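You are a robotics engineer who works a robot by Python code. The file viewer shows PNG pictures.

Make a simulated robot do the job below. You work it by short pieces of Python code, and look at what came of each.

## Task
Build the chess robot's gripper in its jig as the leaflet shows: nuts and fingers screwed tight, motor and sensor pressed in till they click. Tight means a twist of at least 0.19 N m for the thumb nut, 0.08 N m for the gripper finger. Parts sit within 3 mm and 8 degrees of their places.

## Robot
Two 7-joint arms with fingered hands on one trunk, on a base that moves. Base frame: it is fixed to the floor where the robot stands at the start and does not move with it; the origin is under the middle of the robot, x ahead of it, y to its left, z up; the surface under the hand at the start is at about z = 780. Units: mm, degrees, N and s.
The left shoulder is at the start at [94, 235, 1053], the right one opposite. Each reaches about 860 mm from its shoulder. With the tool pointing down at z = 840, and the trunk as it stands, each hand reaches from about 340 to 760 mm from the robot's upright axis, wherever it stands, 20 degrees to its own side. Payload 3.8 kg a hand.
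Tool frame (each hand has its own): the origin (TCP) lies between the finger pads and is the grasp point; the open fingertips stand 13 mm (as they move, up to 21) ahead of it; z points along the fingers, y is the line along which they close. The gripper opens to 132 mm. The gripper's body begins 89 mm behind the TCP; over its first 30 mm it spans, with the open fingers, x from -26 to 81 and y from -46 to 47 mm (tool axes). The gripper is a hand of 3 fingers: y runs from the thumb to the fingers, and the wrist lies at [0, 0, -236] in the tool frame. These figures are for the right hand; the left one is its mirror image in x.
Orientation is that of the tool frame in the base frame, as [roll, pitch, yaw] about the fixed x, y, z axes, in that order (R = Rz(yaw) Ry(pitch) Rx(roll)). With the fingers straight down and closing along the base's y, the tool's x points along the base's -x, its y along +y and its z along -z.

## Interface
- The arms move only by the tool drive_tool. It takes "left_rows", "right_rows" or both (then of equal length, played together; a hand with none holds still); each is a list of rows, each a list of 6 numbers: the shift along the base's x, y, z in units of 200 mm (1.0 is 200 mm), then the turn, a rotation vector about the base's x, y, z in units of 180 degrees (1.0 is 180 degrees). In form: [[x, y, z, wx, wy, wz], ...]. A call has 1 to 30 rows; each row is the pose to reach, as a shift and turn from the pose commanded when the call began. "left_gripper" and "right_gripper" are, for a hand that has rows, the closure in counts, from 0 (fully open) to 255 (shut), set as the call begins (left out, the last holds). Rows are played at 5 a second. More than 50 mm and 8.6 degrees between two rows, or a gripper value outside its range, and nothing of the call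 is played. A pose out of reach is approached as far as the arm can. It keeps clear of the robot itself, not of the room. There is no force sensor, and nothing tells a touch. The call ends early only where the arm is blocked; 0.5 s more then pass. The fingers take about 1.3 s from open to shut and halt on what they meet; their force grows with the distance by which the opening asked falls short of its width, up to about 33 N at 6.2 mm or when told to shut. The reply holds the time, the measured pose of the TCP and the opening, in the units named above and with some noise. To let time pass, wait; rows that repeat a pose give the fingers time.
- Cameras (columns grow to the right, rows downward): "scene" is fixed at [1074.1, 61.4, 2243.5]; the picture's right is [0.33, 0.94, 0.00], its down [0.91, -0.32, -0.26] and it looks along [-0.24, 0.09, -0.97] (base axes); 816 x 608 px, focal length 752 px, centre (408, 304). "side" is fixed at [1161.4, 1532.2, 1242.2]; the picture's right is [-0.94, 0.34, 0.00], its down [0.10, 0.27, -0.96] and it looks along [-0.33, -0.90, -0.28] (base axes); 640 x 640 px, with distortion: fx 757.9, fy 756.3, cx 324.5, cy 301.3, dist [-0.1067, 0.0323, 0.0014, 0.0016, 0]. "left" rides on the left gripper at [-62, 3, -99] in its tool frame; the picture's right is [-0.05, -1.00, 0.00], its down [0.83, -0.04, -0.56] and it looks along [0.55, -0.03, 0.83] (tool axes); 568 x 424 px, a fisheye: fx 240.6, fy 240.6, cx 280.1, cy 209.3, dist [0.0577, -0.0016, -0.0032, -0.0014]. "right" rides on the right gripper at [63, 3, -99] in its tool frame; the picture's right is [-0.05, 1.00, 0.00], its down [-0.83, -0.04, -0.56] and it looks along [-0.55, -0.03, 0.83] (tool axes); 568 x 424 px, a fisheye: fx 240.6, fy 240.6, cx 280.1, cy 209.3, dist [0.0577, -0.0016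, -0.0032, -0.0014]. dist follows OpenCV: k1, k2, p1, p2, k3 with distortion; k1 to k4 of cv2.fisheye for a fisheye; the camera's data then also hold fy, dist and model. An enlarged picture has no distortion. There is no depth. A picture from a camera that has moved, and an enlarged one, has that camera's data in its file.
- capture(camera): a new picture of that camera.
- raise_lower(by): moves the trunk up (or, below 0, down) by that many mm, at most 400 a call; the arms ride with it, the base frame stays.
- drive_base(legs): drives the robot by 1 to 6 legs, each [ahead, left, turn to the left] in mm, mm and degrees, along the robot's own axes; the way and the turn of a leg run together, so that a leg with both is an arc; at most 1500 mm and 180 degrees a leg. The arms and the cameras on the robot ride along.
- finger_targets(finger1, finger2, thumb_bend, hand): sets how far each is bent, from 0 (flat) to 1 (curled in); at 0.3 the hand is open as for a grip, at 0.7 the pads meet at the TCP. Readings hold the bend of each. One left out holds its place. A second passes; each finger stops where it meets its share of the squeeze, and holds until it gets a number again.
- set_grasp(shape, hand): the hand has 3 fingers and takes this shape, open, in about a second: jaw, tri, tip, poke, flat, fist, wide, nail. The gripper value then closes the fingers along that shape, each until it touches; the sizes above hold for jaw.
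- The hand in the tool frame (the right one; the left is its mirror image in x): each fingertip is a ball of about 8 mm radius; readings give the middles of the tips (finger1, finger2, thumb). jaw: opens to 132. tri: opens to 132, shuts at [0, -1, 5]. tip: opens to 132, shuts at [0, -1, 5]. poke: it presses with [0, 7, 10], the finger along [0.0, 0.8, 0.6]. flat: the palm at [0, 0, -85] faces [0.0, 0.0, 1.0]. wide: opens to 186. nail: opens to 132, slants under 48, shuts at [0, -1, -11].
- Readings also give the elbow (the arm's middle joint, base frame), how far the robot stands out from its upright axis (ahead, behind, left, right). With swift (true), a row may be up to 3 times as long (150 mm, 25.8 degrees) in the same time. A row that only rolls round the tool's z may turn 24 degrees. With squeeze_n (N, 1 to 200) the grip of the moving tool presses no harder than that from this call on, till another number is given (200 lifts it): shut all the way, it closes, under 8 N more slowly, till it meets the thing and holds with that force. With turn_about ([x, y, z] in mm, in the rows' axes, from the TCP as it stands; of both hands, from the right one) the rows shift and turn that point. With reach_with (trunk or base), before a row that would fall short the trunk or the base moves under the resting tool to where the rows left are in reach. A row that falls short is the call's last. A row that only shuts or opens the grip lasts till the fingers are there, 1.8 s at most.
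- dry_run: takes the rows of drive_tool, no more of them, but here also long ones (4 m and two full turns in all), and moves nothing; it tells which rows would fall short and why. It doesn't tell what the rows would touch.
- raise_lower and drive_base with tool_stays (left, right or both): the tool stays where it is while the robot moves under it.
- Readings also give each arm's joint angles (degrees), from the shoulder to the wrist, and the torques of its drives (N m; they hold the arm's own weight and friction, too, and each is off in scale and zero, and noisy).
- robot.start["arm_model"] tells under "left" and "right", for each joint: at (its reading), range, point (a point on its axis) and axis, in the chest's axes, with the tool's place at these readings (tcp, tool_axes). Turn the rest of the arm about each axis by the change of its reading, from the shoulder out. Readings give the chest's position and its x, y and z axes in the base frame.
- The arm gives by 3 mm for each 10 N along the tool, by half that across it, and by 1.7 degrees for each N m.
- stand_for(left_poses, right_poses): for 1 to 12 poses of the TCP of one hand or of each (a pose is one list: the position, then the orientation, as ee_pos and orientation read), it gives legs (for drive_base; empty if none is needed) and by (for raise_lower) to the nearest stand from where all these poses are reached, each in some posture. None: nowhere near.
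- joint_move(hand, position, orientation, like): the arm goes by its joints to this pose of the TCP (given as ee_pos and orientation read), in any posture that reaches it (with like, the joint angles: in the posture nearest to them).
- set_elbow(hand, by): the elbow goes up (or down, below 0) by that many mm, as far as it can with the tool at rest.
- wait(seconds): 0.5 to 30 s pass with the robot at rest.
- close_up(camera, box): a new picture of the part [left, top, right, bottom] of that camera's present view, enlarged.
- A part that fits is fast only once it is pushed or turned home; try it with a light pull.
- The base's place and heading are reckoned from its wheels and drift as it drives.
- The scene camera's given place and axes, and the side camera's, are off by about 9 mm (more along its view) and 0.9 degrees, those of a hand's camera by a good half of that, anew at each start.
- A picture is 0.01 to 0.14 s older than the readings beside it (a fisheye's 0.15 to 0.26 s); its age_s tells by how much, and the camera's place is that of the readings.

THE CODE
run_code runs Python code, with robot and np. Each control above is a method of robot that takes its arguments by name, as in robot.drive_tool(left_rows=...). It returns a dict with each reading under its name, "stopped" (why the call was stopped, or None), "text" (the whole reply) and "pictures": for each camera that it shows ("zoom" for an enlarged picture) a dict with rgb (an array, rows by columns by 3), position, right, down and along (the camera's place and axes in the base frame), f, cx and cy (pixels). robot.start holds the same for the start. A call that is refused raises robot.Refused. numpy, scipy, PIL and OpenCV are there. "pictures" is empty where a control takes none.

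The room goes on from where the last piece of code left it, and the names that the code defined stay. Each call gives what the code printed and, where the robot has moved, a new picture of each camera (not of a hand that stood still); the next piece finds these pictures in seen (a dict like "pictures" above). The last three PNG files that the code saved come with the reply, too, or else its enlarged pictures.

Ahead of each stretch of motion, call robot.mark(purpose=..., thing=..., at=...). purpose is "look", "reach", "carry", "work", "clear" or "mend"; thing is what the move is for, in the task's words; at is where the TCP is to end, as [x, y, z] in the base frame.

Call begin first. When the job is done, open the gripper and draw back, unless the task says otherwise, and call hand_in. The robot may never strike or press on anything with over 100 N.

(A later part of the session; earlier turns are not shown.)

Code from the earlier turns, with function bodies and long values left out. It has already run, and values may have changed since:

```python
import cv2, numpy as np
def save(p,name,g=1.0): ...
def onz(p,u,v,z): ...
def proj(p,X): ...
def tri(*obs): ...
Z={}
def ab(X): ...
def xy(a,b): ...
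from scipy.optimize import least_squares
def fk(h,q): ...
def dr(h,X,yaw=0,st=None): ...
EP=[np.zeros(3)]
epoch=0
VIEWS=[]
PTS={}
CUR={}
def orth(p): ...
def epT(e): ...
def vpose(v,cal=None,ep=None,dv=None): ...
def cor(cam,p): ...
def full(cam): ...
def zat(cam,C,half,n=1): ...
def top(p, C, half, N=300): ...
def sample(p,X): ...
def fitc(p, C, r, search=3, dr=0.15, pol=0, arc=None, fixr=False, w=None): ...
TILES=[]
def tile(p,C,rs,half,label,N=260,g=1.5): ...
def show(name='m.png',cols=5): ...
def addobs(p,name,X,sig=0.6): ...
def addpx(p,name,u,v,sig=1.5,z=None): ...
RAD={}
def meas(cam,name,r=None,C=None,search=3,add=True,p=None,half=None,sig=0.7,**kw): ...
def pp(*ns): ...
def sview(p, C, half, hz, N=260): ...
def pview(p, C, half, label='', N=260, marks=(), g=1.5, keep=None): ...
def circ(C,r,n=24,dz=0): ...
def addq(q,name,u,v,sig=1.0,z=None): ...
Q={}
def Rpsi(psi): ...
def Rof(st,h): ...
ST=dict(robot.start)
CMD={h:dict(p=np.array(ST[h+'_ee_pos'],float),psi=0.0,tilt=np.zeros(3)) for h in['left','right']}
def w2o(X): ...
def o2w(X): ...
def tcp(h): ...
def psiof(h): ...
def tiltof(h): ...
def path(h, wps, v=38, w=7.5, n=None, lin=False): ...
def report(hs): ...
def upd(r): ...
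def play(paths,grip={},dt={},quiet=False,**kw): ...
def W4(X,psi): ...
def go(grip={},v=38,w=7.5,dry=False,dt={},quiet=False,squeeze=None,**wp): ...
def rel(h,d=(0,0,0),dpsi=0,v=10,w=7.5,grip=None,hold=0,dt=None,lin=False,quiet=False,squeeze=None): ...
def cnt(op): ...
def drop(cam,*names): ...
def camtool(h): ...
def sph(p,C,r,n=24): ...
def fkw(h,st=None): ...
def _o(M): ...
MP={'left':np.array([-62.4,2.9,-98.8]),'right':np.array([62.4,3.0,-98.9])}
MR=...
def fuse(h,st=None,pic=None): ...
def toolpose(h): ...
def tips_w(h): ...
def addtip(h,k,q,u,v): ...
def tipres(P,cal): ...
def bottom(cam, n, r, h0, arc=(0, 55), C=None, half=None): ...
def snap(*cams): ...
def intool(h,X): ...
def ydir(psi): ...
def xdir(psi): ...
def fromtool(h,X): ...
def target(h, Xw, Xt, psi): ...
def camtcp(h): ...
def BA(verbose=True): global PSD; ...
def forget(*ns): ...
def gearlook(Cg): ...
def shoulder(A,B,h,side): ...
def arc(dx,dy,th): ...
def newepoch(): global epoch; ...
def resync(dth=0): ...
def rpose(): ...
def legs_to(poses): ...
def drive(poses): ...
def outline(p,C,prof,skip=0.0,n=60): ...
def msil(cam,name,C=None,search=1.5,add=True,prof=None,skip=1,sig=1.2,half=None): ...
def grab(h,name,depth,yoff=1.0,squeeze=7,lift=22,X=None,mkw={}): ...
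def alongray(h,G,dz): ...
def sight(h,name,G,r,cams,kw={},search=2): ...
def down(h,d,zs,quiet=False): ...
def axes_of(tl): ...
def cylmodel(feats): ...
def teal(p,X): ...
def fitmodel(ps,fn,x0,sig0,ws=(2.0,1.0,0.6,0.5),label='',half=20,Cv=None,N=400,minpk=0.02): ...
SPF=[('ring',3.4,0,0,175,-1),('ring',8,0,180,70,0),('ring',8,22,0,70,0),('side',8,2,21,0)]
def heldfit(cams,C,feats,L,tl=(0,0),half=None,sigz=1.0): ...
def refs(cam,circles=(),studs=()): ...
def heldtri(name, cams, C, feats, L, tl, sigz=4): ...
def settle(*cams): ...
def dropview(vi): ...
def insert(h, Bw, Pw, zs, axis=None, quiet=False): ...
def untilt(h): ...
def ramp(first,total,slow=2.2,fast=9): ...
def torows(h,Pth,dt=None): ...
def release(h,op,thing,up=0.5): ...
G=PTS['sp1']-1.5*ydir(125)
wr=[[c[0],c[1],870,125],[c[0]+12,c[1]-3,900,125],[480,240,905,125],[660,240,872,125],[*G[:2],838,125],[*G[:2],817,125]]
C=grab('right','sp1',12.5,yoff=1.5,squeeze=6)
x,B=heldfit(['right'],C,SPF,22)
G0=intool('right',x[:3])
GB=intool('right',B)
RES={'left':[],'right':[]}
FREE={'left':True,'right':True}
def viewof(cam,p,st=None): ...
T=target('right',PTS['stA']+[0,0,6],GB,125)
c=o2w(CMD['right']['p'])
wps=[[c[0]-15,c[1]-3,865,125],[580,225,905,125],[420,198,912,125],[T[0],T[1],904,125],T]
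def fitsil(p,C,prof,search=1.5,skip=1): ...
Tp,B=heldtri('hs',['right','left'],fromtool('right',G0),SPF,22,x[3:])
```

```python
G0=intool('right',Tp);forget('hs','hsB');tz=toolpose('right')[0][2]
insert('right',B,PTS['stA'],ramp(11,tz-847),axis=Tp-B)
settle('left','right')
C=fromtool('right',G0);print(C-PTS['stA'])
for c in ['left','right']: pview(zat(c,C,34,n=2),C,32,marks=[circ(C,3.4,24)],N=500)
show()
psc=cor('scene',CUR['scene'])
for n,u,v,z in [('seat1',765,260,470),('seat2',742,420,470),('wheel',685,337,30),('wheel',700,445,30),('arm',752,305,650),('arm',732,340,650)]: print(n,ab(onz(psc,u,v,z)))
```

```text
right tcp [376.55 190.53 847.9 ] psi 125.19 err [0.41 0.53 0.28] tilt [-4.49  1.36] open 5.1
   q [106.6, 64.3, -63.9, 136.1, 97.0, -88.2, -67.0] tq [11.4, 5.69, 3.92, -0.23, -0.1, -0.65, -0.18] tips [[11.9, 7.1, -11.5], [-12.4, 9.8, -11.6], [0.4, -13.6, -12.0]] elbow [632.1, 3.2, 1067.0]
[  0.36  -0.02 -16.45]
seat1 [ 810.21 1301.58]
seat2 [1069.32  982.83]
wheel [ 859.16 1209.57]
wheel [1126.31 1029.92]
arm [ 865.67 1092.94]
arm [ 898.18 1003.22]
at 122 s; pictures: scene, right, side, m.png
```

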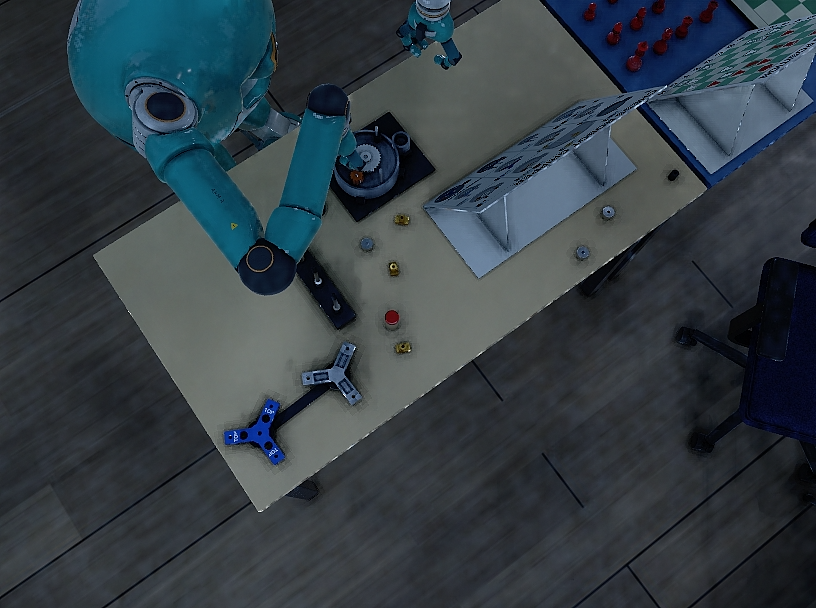

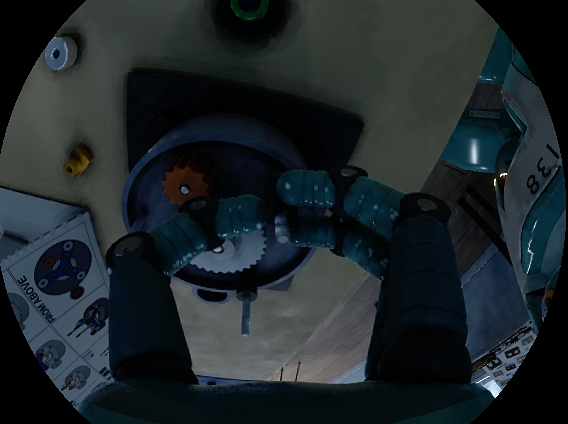

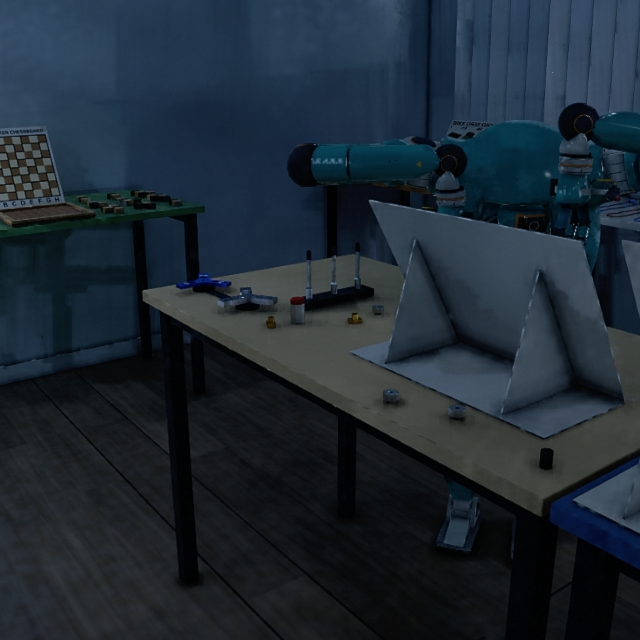

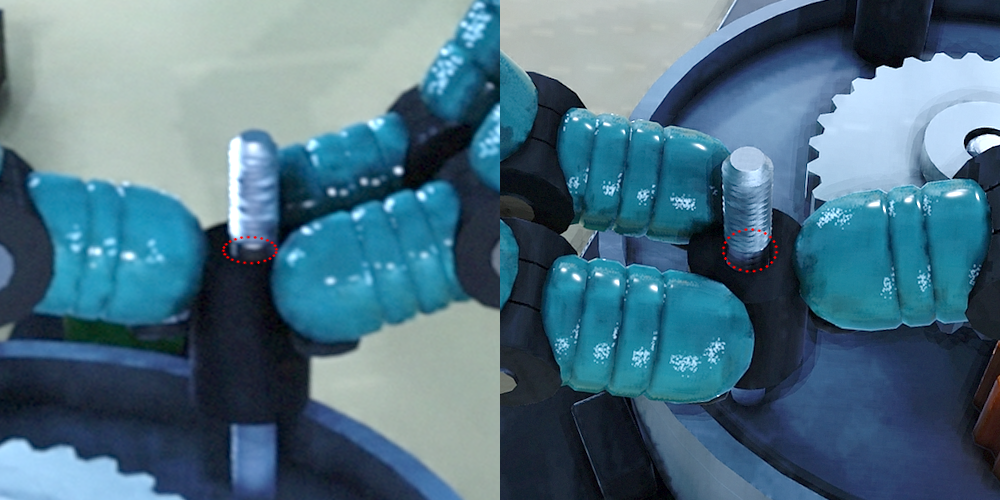

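```python
c=release('right',34,'spacer')
go(right=[[c[0],c[1],880,125],[c[0]+3,c[1],905,120],[410,215,965,52]],dt=untilt('right'))
settle('left','right','scene','side')
for n,s in [('spA','stA'),('spB','stB')]:
    PTS[n]=PTS[s]+[0,0,-31.5];RAD[n]=(8,dict(dr=0.03))
    for cam in ['left','right']: pview(zat(cam,PTS[n],24,n=2),PTS[n],22,marks=[circ(PTS[n],8)],N=300)
show('n.png')
bb,q1=cor('scene',Z['b']),cor('side',Z['sd1'])
for n,a_,b_ in [('topR',(181,431),(63,47)),('topL',(744,50),(510,130)),('baseL',(654,299),(431,547)),('gus1 foot',(267,550),(97,388)),('gus2 foot',(556,351),(339,496))]:
    X,e=tri((bb,*a_),(q1,*b_));print(n,X,ab(X),e)
```

```text
right tcp [410.93 216.36 964.2 ] psi 52.10 err [ 0.93  1.36 -0.8 ] tilt [ 0.16 -0.12] open 33.2
   q [126.7, 66.3, -65.8, 122.7, 113.5, -97.1, -2.8] tq [12.57, 2.39, 4.92, -1.16, 0.17, -0.14, -0.12] tips [[12.1, 25.0, -11.2], [-12.1, 25.0, -11.1], [0.1, -26.9, -12.3]] elbow [617.4, 6.6, 1153.7]
topR [ 647.8   368.53 1044.47] [448.62 604.74] [0.4, 0.4]
topL [ 530.74  771.85 1045.1 ] [ 450.09 1024.71] [0.7, 0.7]
baseL [570.95 784.23 781.4 ] [ 492.16 1025.25] [0.1, 0.1]
gus1 foot [654.33 458.64 783.13] [480.31 689.35] [1.0, 1.0]
gus2 foot [585.55 702.14 783.49] [483.01 942.37] [0.1, 0.1]
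at 127 s; pictures: scene, right, side, n.png
```

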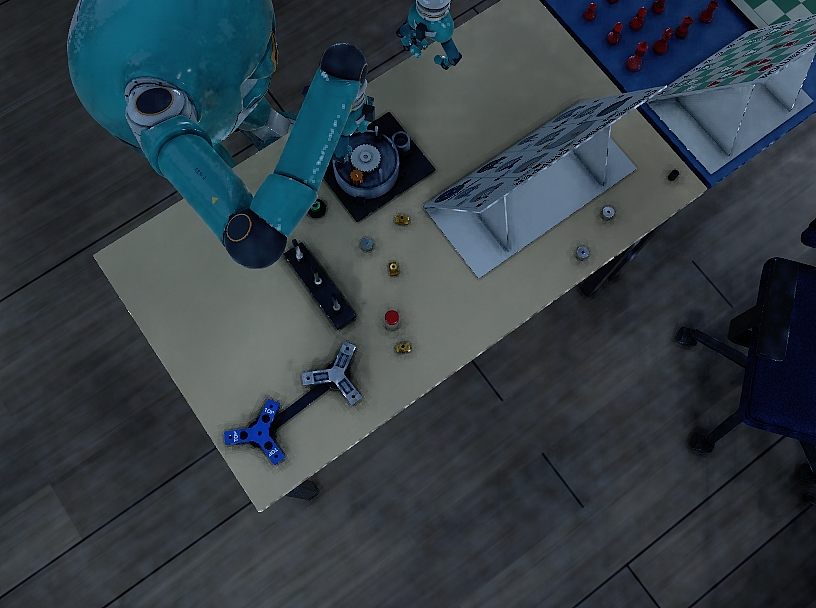

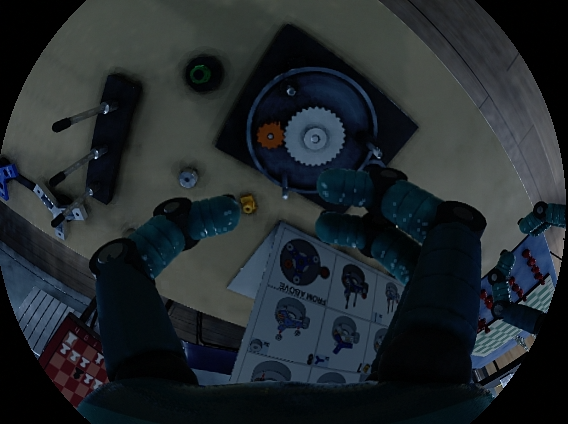

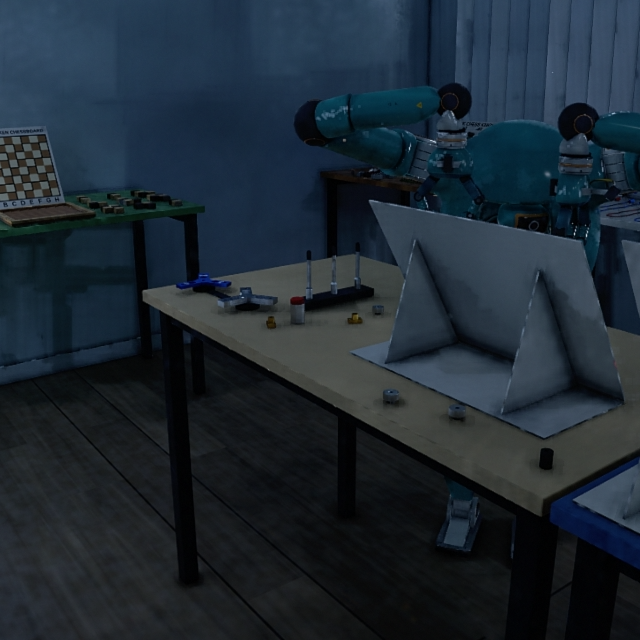

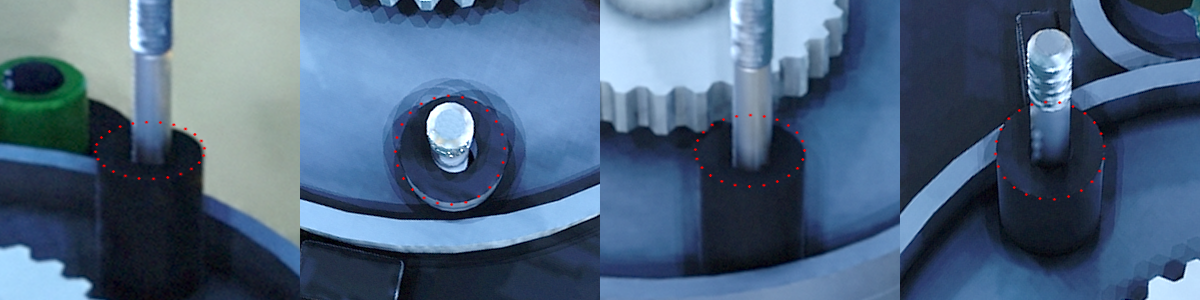

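```python
def AB(a,b,h): return [*xy(a,b),h+16.4]
robot.mark(purpose='reach',thing='thumb nuts and third spacer behind the leaflet',at=[*PTS['nutB'][:2],790])
route=[AB(-300,-100,55),AB(-50,-380,80),AB(660,-380,105),AB(960,-100,145),AB(974,455,180)]
drive(route);report(['left','right'])
settle('left','right','scene')
for cam in ['right','left']:
    p=cor(cam,CUR[cam]);im=np.clip((p['rgb']/255.)**(1/1.6)*255,0,255).astype(np.uint8);im=cv2.resize(im,None,fx=2,fy=2,interpolation=cv2.INTER_CUBIC)
    for n in ['nutA','nutB','nutC','motor','slA','slB','slC','sensor','cup','gearhub','bl0','cl1','cl2']:
        u,v=proj(p,PTS[n])[0]*2;cv2.circle(im,(int(u),int(v)),3,(255,0,0),-1);cv2.putText(im,n,(int(u)+4,int(v)),0,0.4,(255,255,0))
    TILES.append(im)
show()
```

```text
[[-419.85 -284.86   19.55]
 [-164.41 -340.78   25.  ]
 [ -31.4  -714.98   25.  ]
 [  58.36 -414.74   40.  ]
 [ 155.82 -541.96   35.  ]]
robot [1218.1, 354.2, -164.2] [1217.91  355.05 -164.15] [535.0, 280.0, 464.0, 471.0]
left tcp [808.32 112.5  934.5 ] psi 269.00 err [-0.24 -0.05  0.47] tilt [0.1 0.2] open 23.7
   q [119.2, 63.4, -65.7, 110.7, -75.6, 98.4, 59.3] tq [12.86, 4.31, 9.95, -2.18, 0.02, 0.02, -0.06] tips [[-12.2, 19.9, -10.3], [11.7, 20.5, -11.1], [0.8, -21.6, -12.0]] elbow [977.5, -130.2, 1122.1]
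right tcp [814.01 358.3  966.3 ] psi 196.30 err [-0.07 -0.57  0.88] tilt [0.04 0.22] open 33.2
   q [126.6, 66.4, -65.8, 122.8, 113.4, -97.1, -2.8] tq [12.37, 2.55, 4.81, -1.57, 0.08, 0.0, -0.14] tips [[12.1, 25.0, -11.2], [-12.1, 25.0, -11.1], [0.1, -26.9, -12.3]] elbow [771.4, 646.5, 1154.8]
at 149 s; pictures: scene, right, left, side
```

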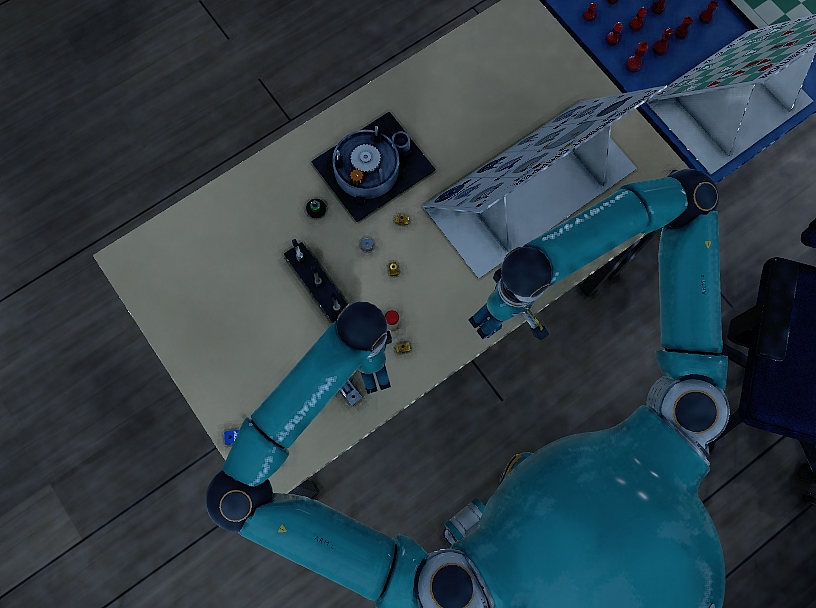

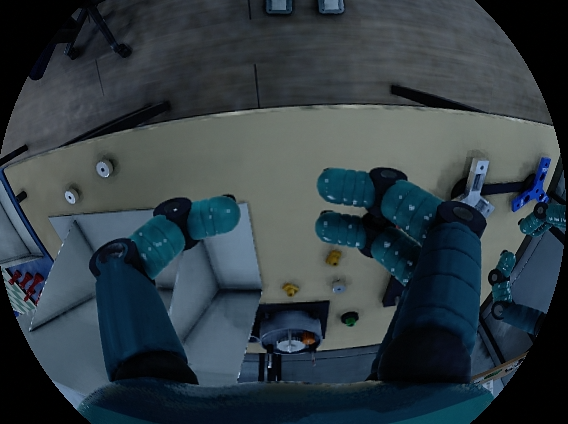

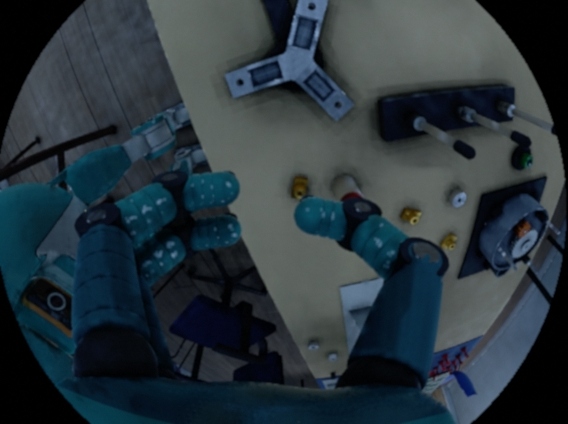

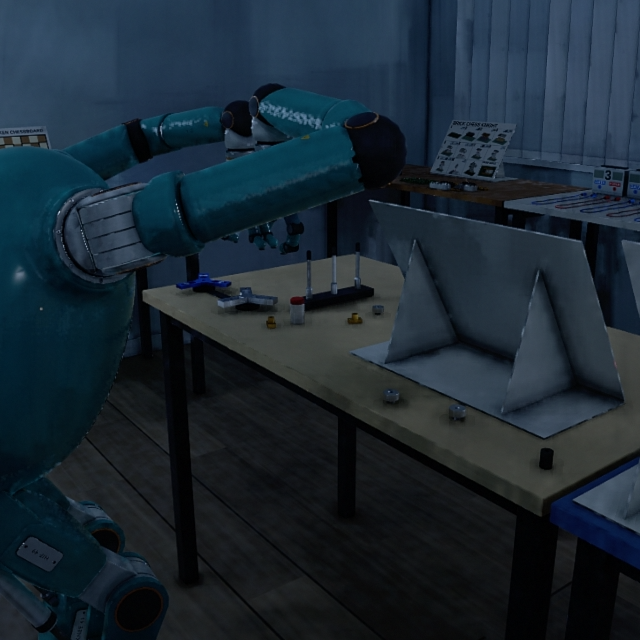

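```python
def coarse(picks):
    # first guess of the odometry offset from hand-picked pixels
    A=[];B_=[]
    for cam,d in picks.items():
        p=cor(cam,CUR[cam])
        for n,(u,v) in d.items(): A.append(onz(p,u,v,PTS[n][2])[:2]);B_.append(PTS[n][:2])
    A=np.array(A);B_=np.array(B_);Re,te=epT(EP[epoch]);Ao=(A-te[:2])@Re[:2,:2]
    def f(e): R,t=epT(e);return (Ao@R[:2,:2].T+t[:2]-B_).ravel()
    s=least_squares(f,EP[epoch],loss='soft_l1');EP[epoch]=s.x;print('EP',s.x,'res',abs(s.fun).max())
coarse({'right':dict(nutB=(105,168),nutA=(70,196),slA=(290,289),slB=(333,257),nutC=(338,287)),'left':dict(cl1=(338,104),slC=(301,191),slB=(414,215),nutC=(459,198),slA=(452,241))})
for n in ['nutA','nutB']: RAD[n]=(3.4,dict(pol=-1))
for n in ['nutA','nutB','slA','slB','nutC']: meas('right',n,search=3,half=14,sig=1)
RAD['cl1']=RAD['cl2']=RAD['cl3']=(3.8,dict(dr=0.05))
PTS['cl3']=3*PTS['cl0']-PTS['cl1']-PTS['cl2']
for n in ['cl1','cl2','cl3','slC','slB','nutC']: meas('left',n,search=3,half=14,sig=1)
BA();show('n.png',6)
C=PTS['cl0'];save(top(zat('left',C,70,n=2),C,70,840),'a.png',1.6)
for n in ['fg3']:
    C=PTS[n]-[0,0,50]
    for cam in ['left','side']: Q[cam,'fg']=pview(zat(cam,C,62,n=2),C,62,N=800,marks=[[PTS[n]-[0,0,z] for z in range(0,121,10)]])
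show()
```

```text
EP [-7.86  9.26 -0.82] res 12.525479894222826
scene [ 4.83 -2.14 18.18  0.78  0.92 -0.21] +- [3.66 3.69 2.25 0.14 0.14 0.07]
side [ 1.84  2.07 -2.69  0.1   0.1   0.24] +- [3.83 3.44 5.06 0.13 0.15 0.24]
left [ 6.05  1.63 -3.08  0.01 -0.11  0.05] +- [0.46 0.47 0.7  0.07 0.08 0.08]
right [ 1.02  3.32 -2.15  0.38 -0.06  0.49] +- [0.36 0.43 0.69 0.07 0.07 0.07]
EP [array([-0.15,  0.25,  0.05]), array([-3.95,  6.91, -0.74])]
rms 3.15 bad [('right', 91, 'slB', 25.2), ('left', 90, 'cl1', 4.7), ('left', 90, 'cl2', 27.0)]
at 149 s; pictures: n.png, a.png, m.png
```

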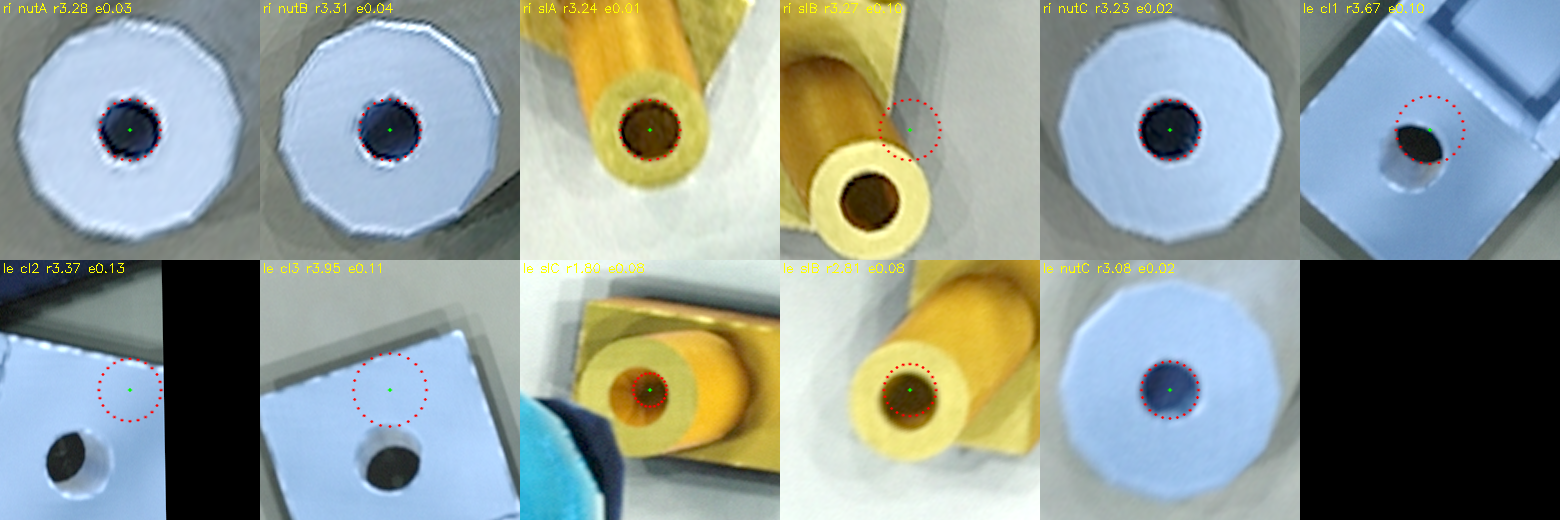

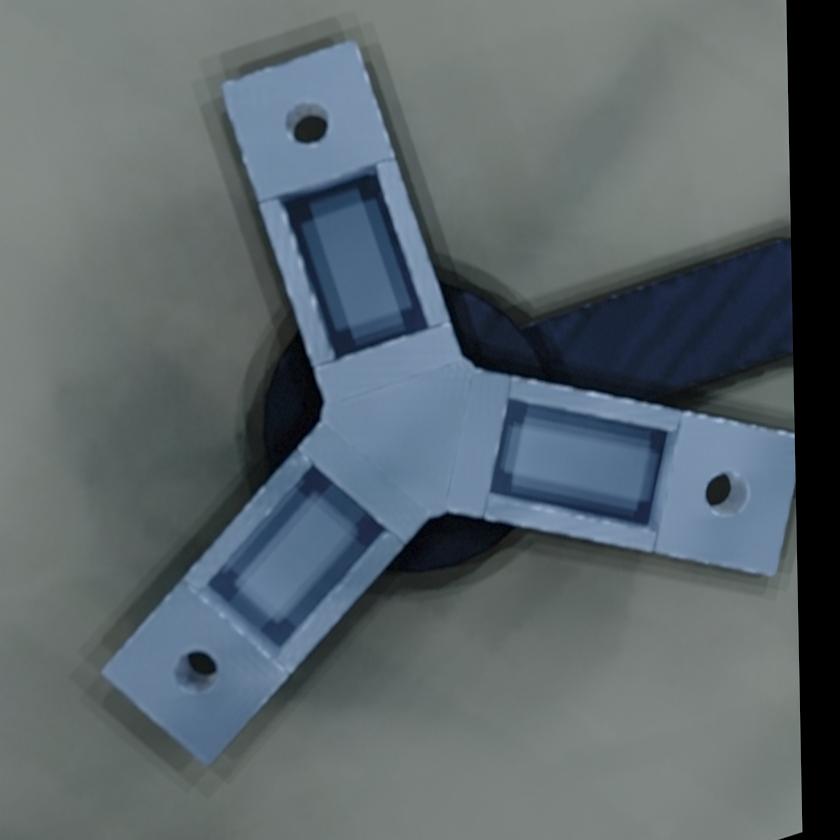

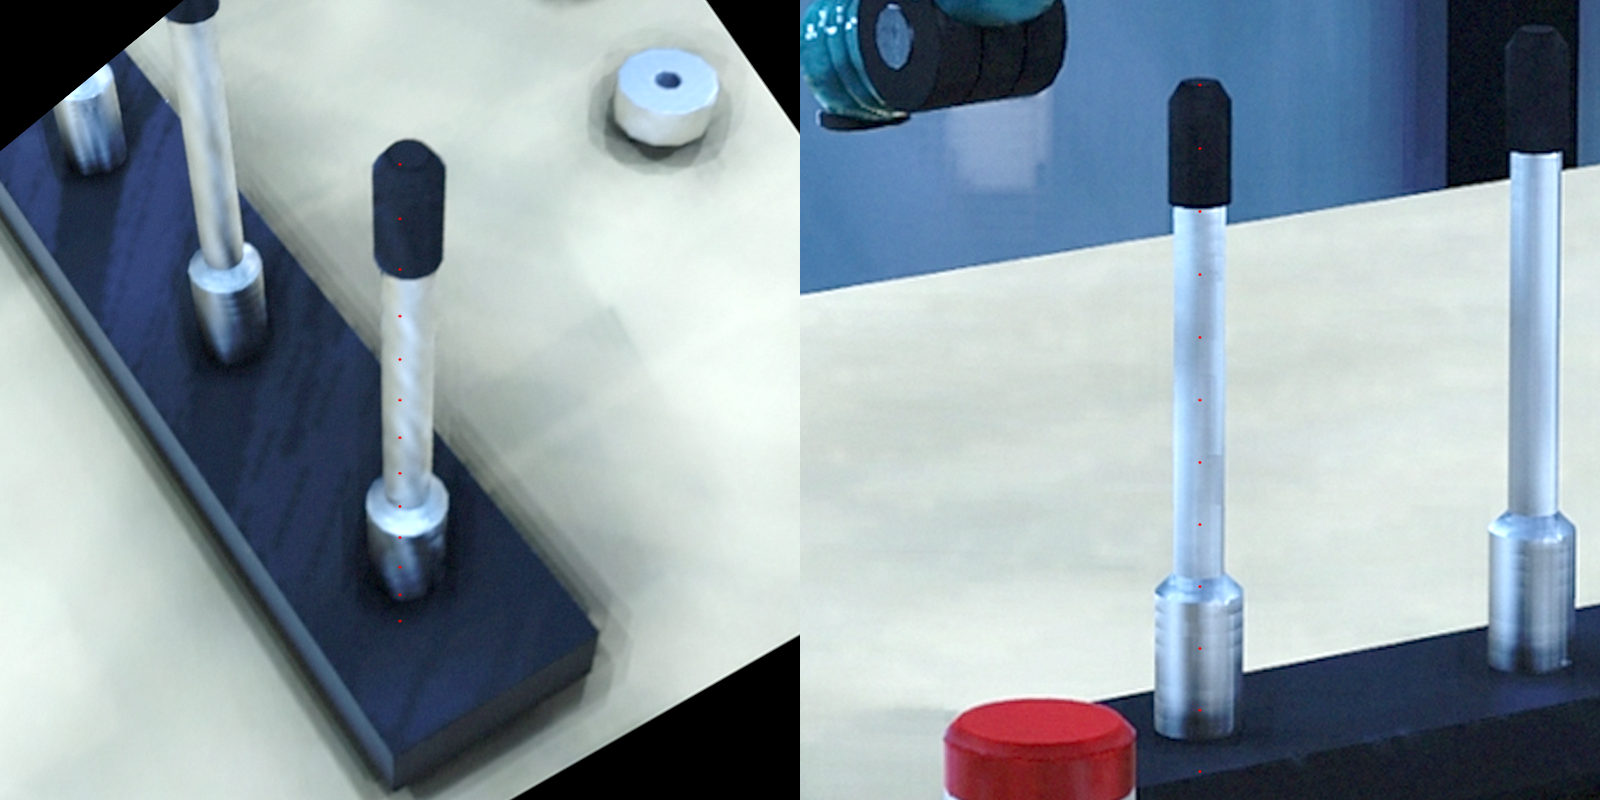

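```python
drop('right','slB');drop('left','cl1','cl2','cl3','slC','slB');BA(False)
meas('right','slB',search=2,half=14,sig=1);meas('left','slB',search=2,half=14,sig=1);RAD['slC']=(7,dict(dr=0.03));meas('left','slC',search=2,half=14,sig=1)
pl=cor('left',CUR['left']);C=PTS['cl0']
BA();print(rpose(),ab(rpose()));show('n.png',6)
PS=196.4;G=PTS['nutB']-1.0*ydir(PS);print(CMD['right'],ab(tcp('right')))
wr=[[*xy(590,700),900,PS],[*G[:2],840,PS],[*G[:2],812,PS]]
go(dry=True,right=wr);
```

```text
scene [ 6.04 -3.63 18.21  0.72  0.87 -0.21] +- [3.65 3.73 2.26 0.14 0.14 0.07]
side [ 1.67  2.05 -2.89  0.1   0.11  0.26] +- [3.83 3.44 5.04 0.13 0.15 0.24]
left [ 5.87  1.59 -3.08 -0.   -0.07  0.09] +- [0.47 0.47 0.7  0.07 0.09 0.08]
right [ 1.06  3.33 -2.06  0.37 -0.09  0.49] +- [0.36 0.43 0.69 0.07 0.07 0.07]
EP [array([-0.11,  0.19,  0.04]), array([-2.84,  5.88, -0.72])]
rms 0.47 bad []
[1216.96  350.5  -164.92] [989.59 426.89]
{'p': array([814.27, 358.37, 965.42]), 'psi': np.float64(196.30034906709093), 'tilt': array([0., 0., 0.])} [604.64 548.89]
11 rows; every row is in reach
at 149 s; pictures: scene, side, n.png
```

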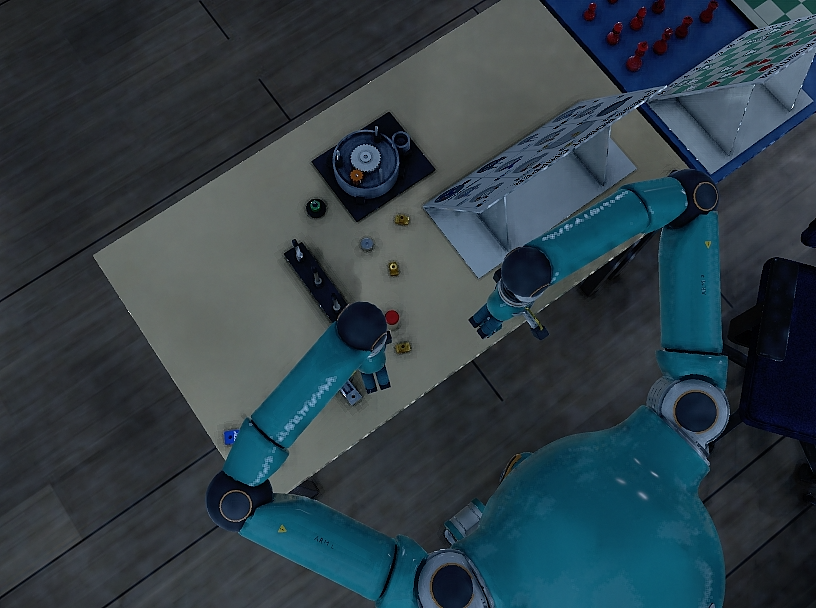

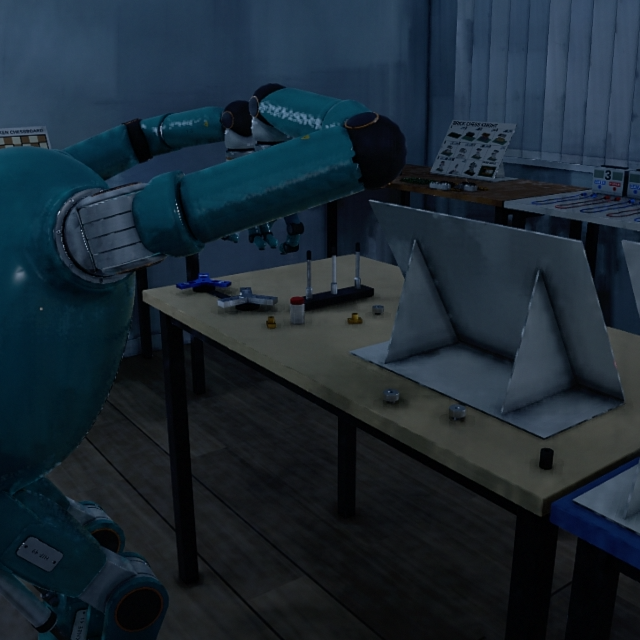

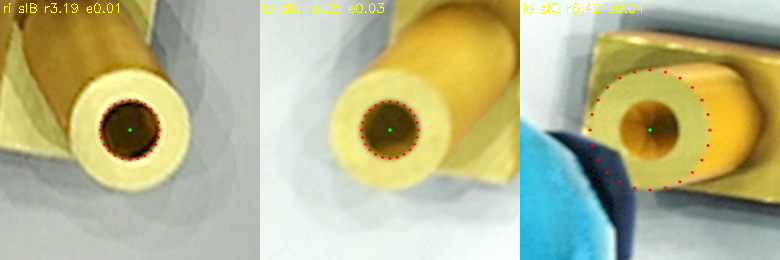

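```python
robot.mark(purpose='reach',thing='thumb nut',at=[*G[:2],788])
go(right=wr,grip={'right':cnt(36)});settle('right')
print(meas('right','nutB',search=3,half=16));BA(False);print(intool('right',PTS['nutB']),ab(ST['right_elbow']))
C=grab('right','nutB',8.5,yoff=1.0,squeeze=7);snap('side')
for c in ['right','side']: pview(zat(c,C-[0,0,8],30,n=2),C-[0,0,8],26,N=400,marks=[circ(C,12),circ(C,12,dz=-10)])
show()
```

```text
right tcp [711.32 597.84 812.  ] psi 196.90 err [ 0.84 -0.08 -0.  ] tilt [-0.09  0.29] open 35.4
   q [92.5, 102.9, -70.0, 120.4, 97.0, -76.3, -50.1] tq [7.7, 8.22, 5.31, -0.21, -0.02, 0.03, -0.1] tips [[11.6, 25.4, -10.9], [-11.9, 26.6, -10.5], [0.1, -26.9, -12.3]] elbow [891.2, 822.0, 1117.1]
(array([711.61, 596.48, 796.05]), np.float64(3.038888572180056))
[ 0.29  1.48 15.67] [810.06 971.14]
shift [  0.38  -0.3  -24.17]
right tcp [710.16 598.03 789.4 ] psi 196.90 err [-0.25  0.32  1.57] tilt [-0.09  0.29] open 13.8
   q [96.3, 102.0, -78.0, 120.4, 94.6, -72.5, -49.3] tq [8.14, 6.07, 5.53, -0.1, 0.2, -0.02, -0.11] tips [[12.5, 14.0, -11.5], [-12.3, 13.3, -11.1], [-0.3, -18.0, -12.9]] elbow [886.9, 818.0, 1113.7]
closed [ 1.13 -0.84 -7.63] 2.722227977377033
lifted [ 1.11 -1.13 -7.63] 2.9066544976890896 13.0 [[11.7, 13.5, -10.5], [-12.3, 13.3, -11.1], [0.1, -18.1, -11.8]]
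at 156 s; pictures: scene, right, side, m.png
```

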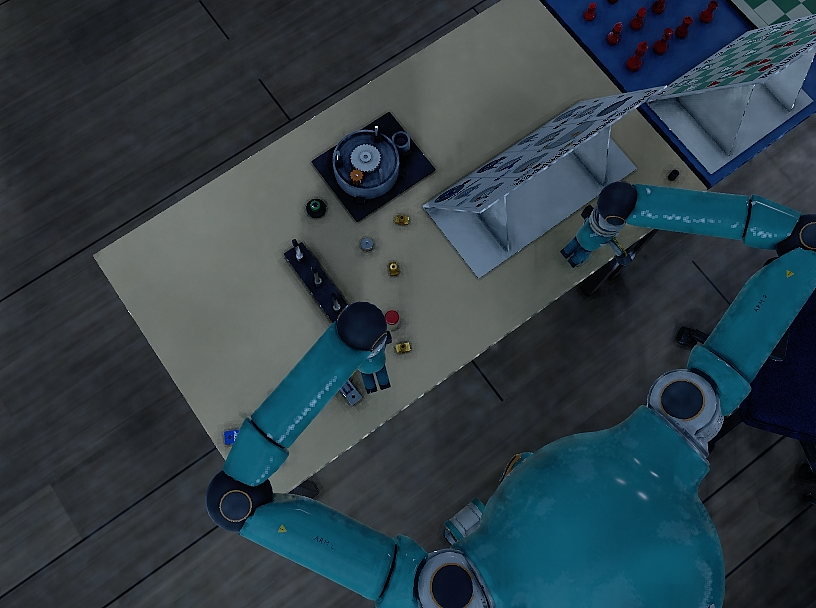

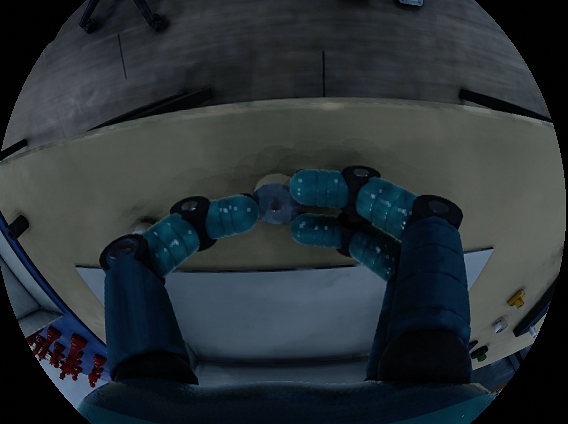

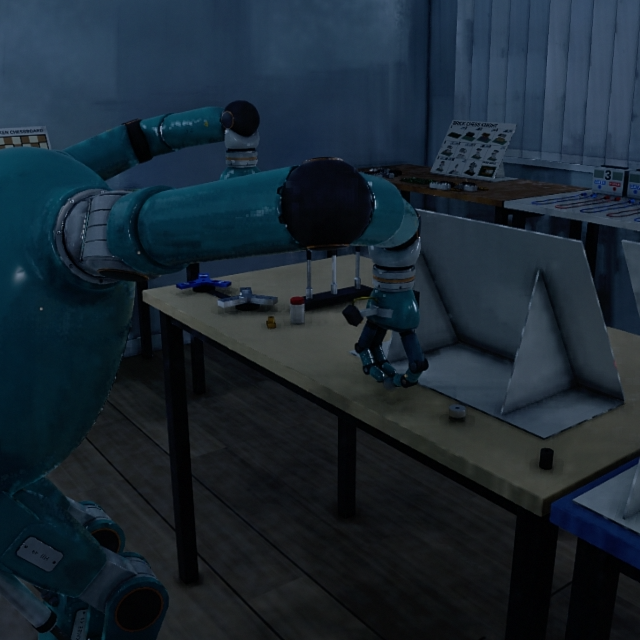

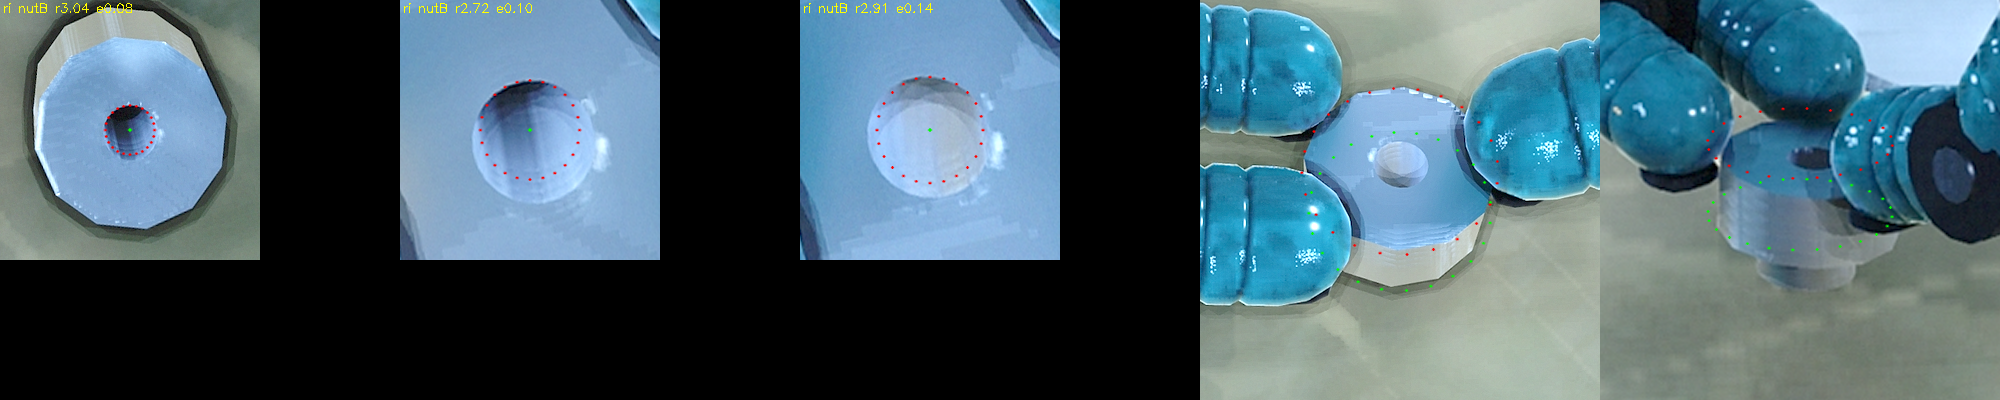

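```python
forget('nutB');S1=xy(535,495);S2=xy(575,440);c=o2w(CMD['right']['p'])
robot.mark(purpose='carry',thing='thumb nut',at=[*S1,789])
wr=[[*xy(580,770),832,PS],[*xy(575,600),840,PS],[*xy(540,502),822,PS],[*S1,800,PS],[*S1,790,PS]]
go(dry=True,right=wr,v=30);go(right=wr,v=30);print('elbow',ab(ST['right_elbow']),ST['right_elbow'])
settle('right','left')
C=fromtool('right',[0.3,-1.1,-6.5])
for cam in ['right','left']: pview(zat(cam,C-[0,0,8],30,n=2),C-[0,0,8],26,N=400,marks=[circ([*C[:2],796],12),circ([*C[:2],780],6.5)])
show()
```

```text
15 rows; every row is in reach
right tcp [761.87 288.19 790.6 ] psi 196.90 err [0.22 0.57 0.6 ] tilt [-0.09  0.29] open 12.9
   q [110.1, 50.4, -76.7, 110.0, 88.3, -85.8, -7.0] tq [14.48, 3.89, 6.04, 0.73, 0.01, 0.01, -0.12] tips [[11.7, 13.5, -10.5], [-12.3, 13.3, -11.1], [0.1, -18.1, -11.8]] elbow [745.9, 582.0, 1050.2]
elbow [602.96 781.88] [745.9, 582.0, 1050.2]
at 160 s; pictures: scene, right, side, m.png
```

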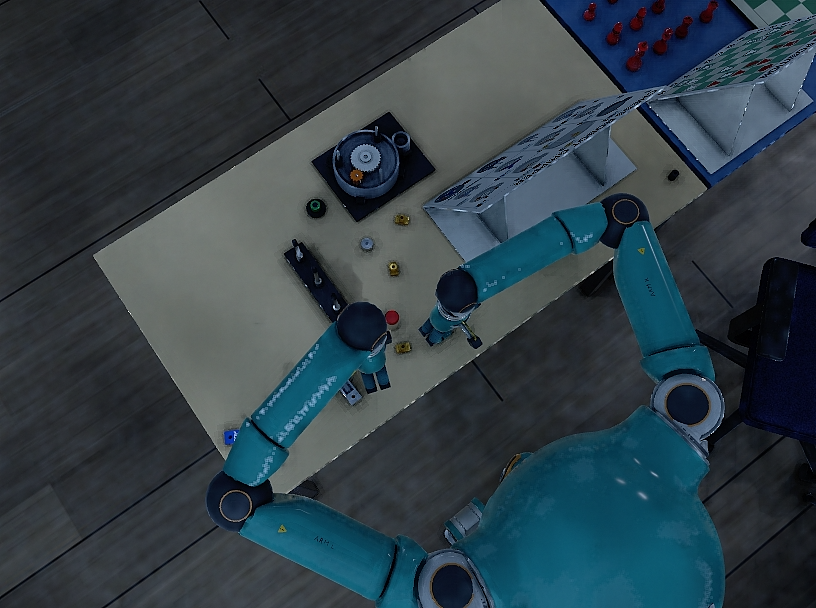

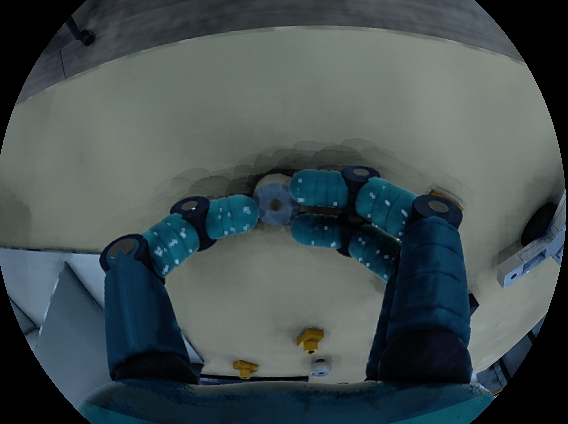

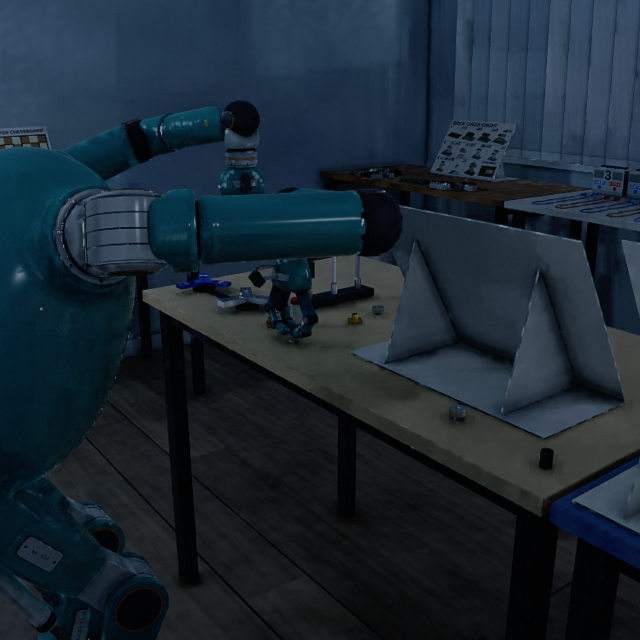

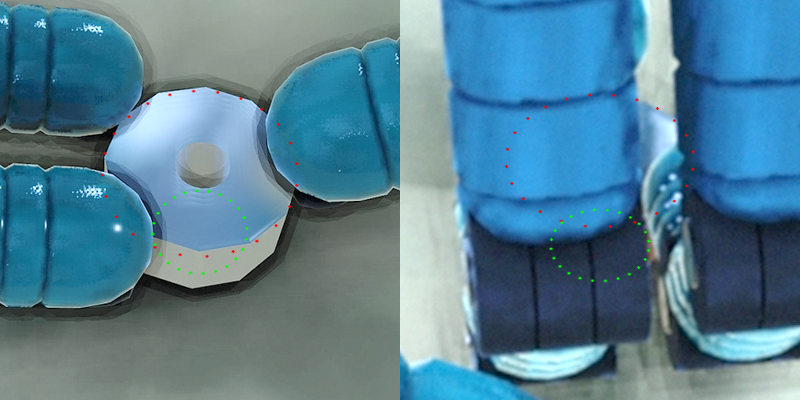

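```python
NUTF=[('ring',11.85,0,0,175,0),('ring',11.85,10,0,60,0)]
rel('right',[0,0,-1.3],quiet=True)
c=release('right',36,'thumb nut',up=0)
G=PTS['nutA']-1.0*ydir(PS)
robot.mark(purpose='reach',thing='thumb nut',at=[*G[:2],787])
wr=[[c[0],c[1],812,PS],[*xy(565,560),838,PS],[*xy(575,780),845,PS],[*xy(545,895),830,PS],[*G[:2],812,PS]]
go(dry=True,right=wr);go(right=wr);settle('right','scene','side');print('elbow',ab(ST['right_elbow']))
RAD['nutA']=RAD['nutB']=RAD['nutC']=(11.85,dict(dr=0.02,arc=(180,125),w=0.8))
print(meas('right','nutA',search=3,half=16));BA(False);print(intool('right',PTS['nutA']))
PTS['nutB']=np.array([*S1,796.05]);meas('scene','nutB',search=3,half=16,r=3.4,pol=-1,arc=None);pview(zat('side',PTS['nutB'],20),PTS['nutB'],20,marks=[circ(PTS['nutB'],12)])
C=grab('right','nutA',9,yoff=1.0,squeeze=7);show()
```

```text
15 rows; every row is in reach
right tcp [645.07 682.62 812.7 ] psi 196.90 err [-1.89  0.09  0.7 ] tilt [-0.06  0.19] open 35.0
   q [90.2, 103.5, -71.9, 100.9, 100.8, -75.8, -71.2] tq [7.14, 9.59, 5.66, -0.77, -0.07, 0.03, -0.04] tips [[12.4, 25.9, -11.2], [-11.3, 25.7, -11.2], [-0.6, -26.8, -12.1]] elbow [894.3, 823.1, 1118.6]
elbow [814.27 973.03]
(array([647.76, 681.29, 796.08]), np.float64(11.628238933923747))
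[ 0.38  1.52 16.39]
shift [  0.49  -0.29 -25.39]
right tcp [646.83 681.86 787.6 ] psi 196.90 err [-0.49 -0.32  0.99] tilt [-0.09  0.29] open 14.0
   q [87.7, 102.4, -72.9, 101.1, 99.4, -72.1, -70.6] tq [7.36, 8.65, 5.19, -0.69, 0.11, -0.1, -0.14] tips [[12.1, 12.8, -11.0], [-12.0, 13.4, -10.8], [0.3, -18.2, -12.2]] elbow [891.3, 820.2, 1113.8]
closed [-0.46 -0.41 -8.88] 11.653523570642651
lifted [ 0.02 -0.52 -8.88] 11.568928982265822 12.8 [[12.1, 12.8, -11.0], [-12.7, 14.1, -10.1], [0.3, -18.2, -12.2]]
at 170 s; pictures: scene, right, side, m.png
```

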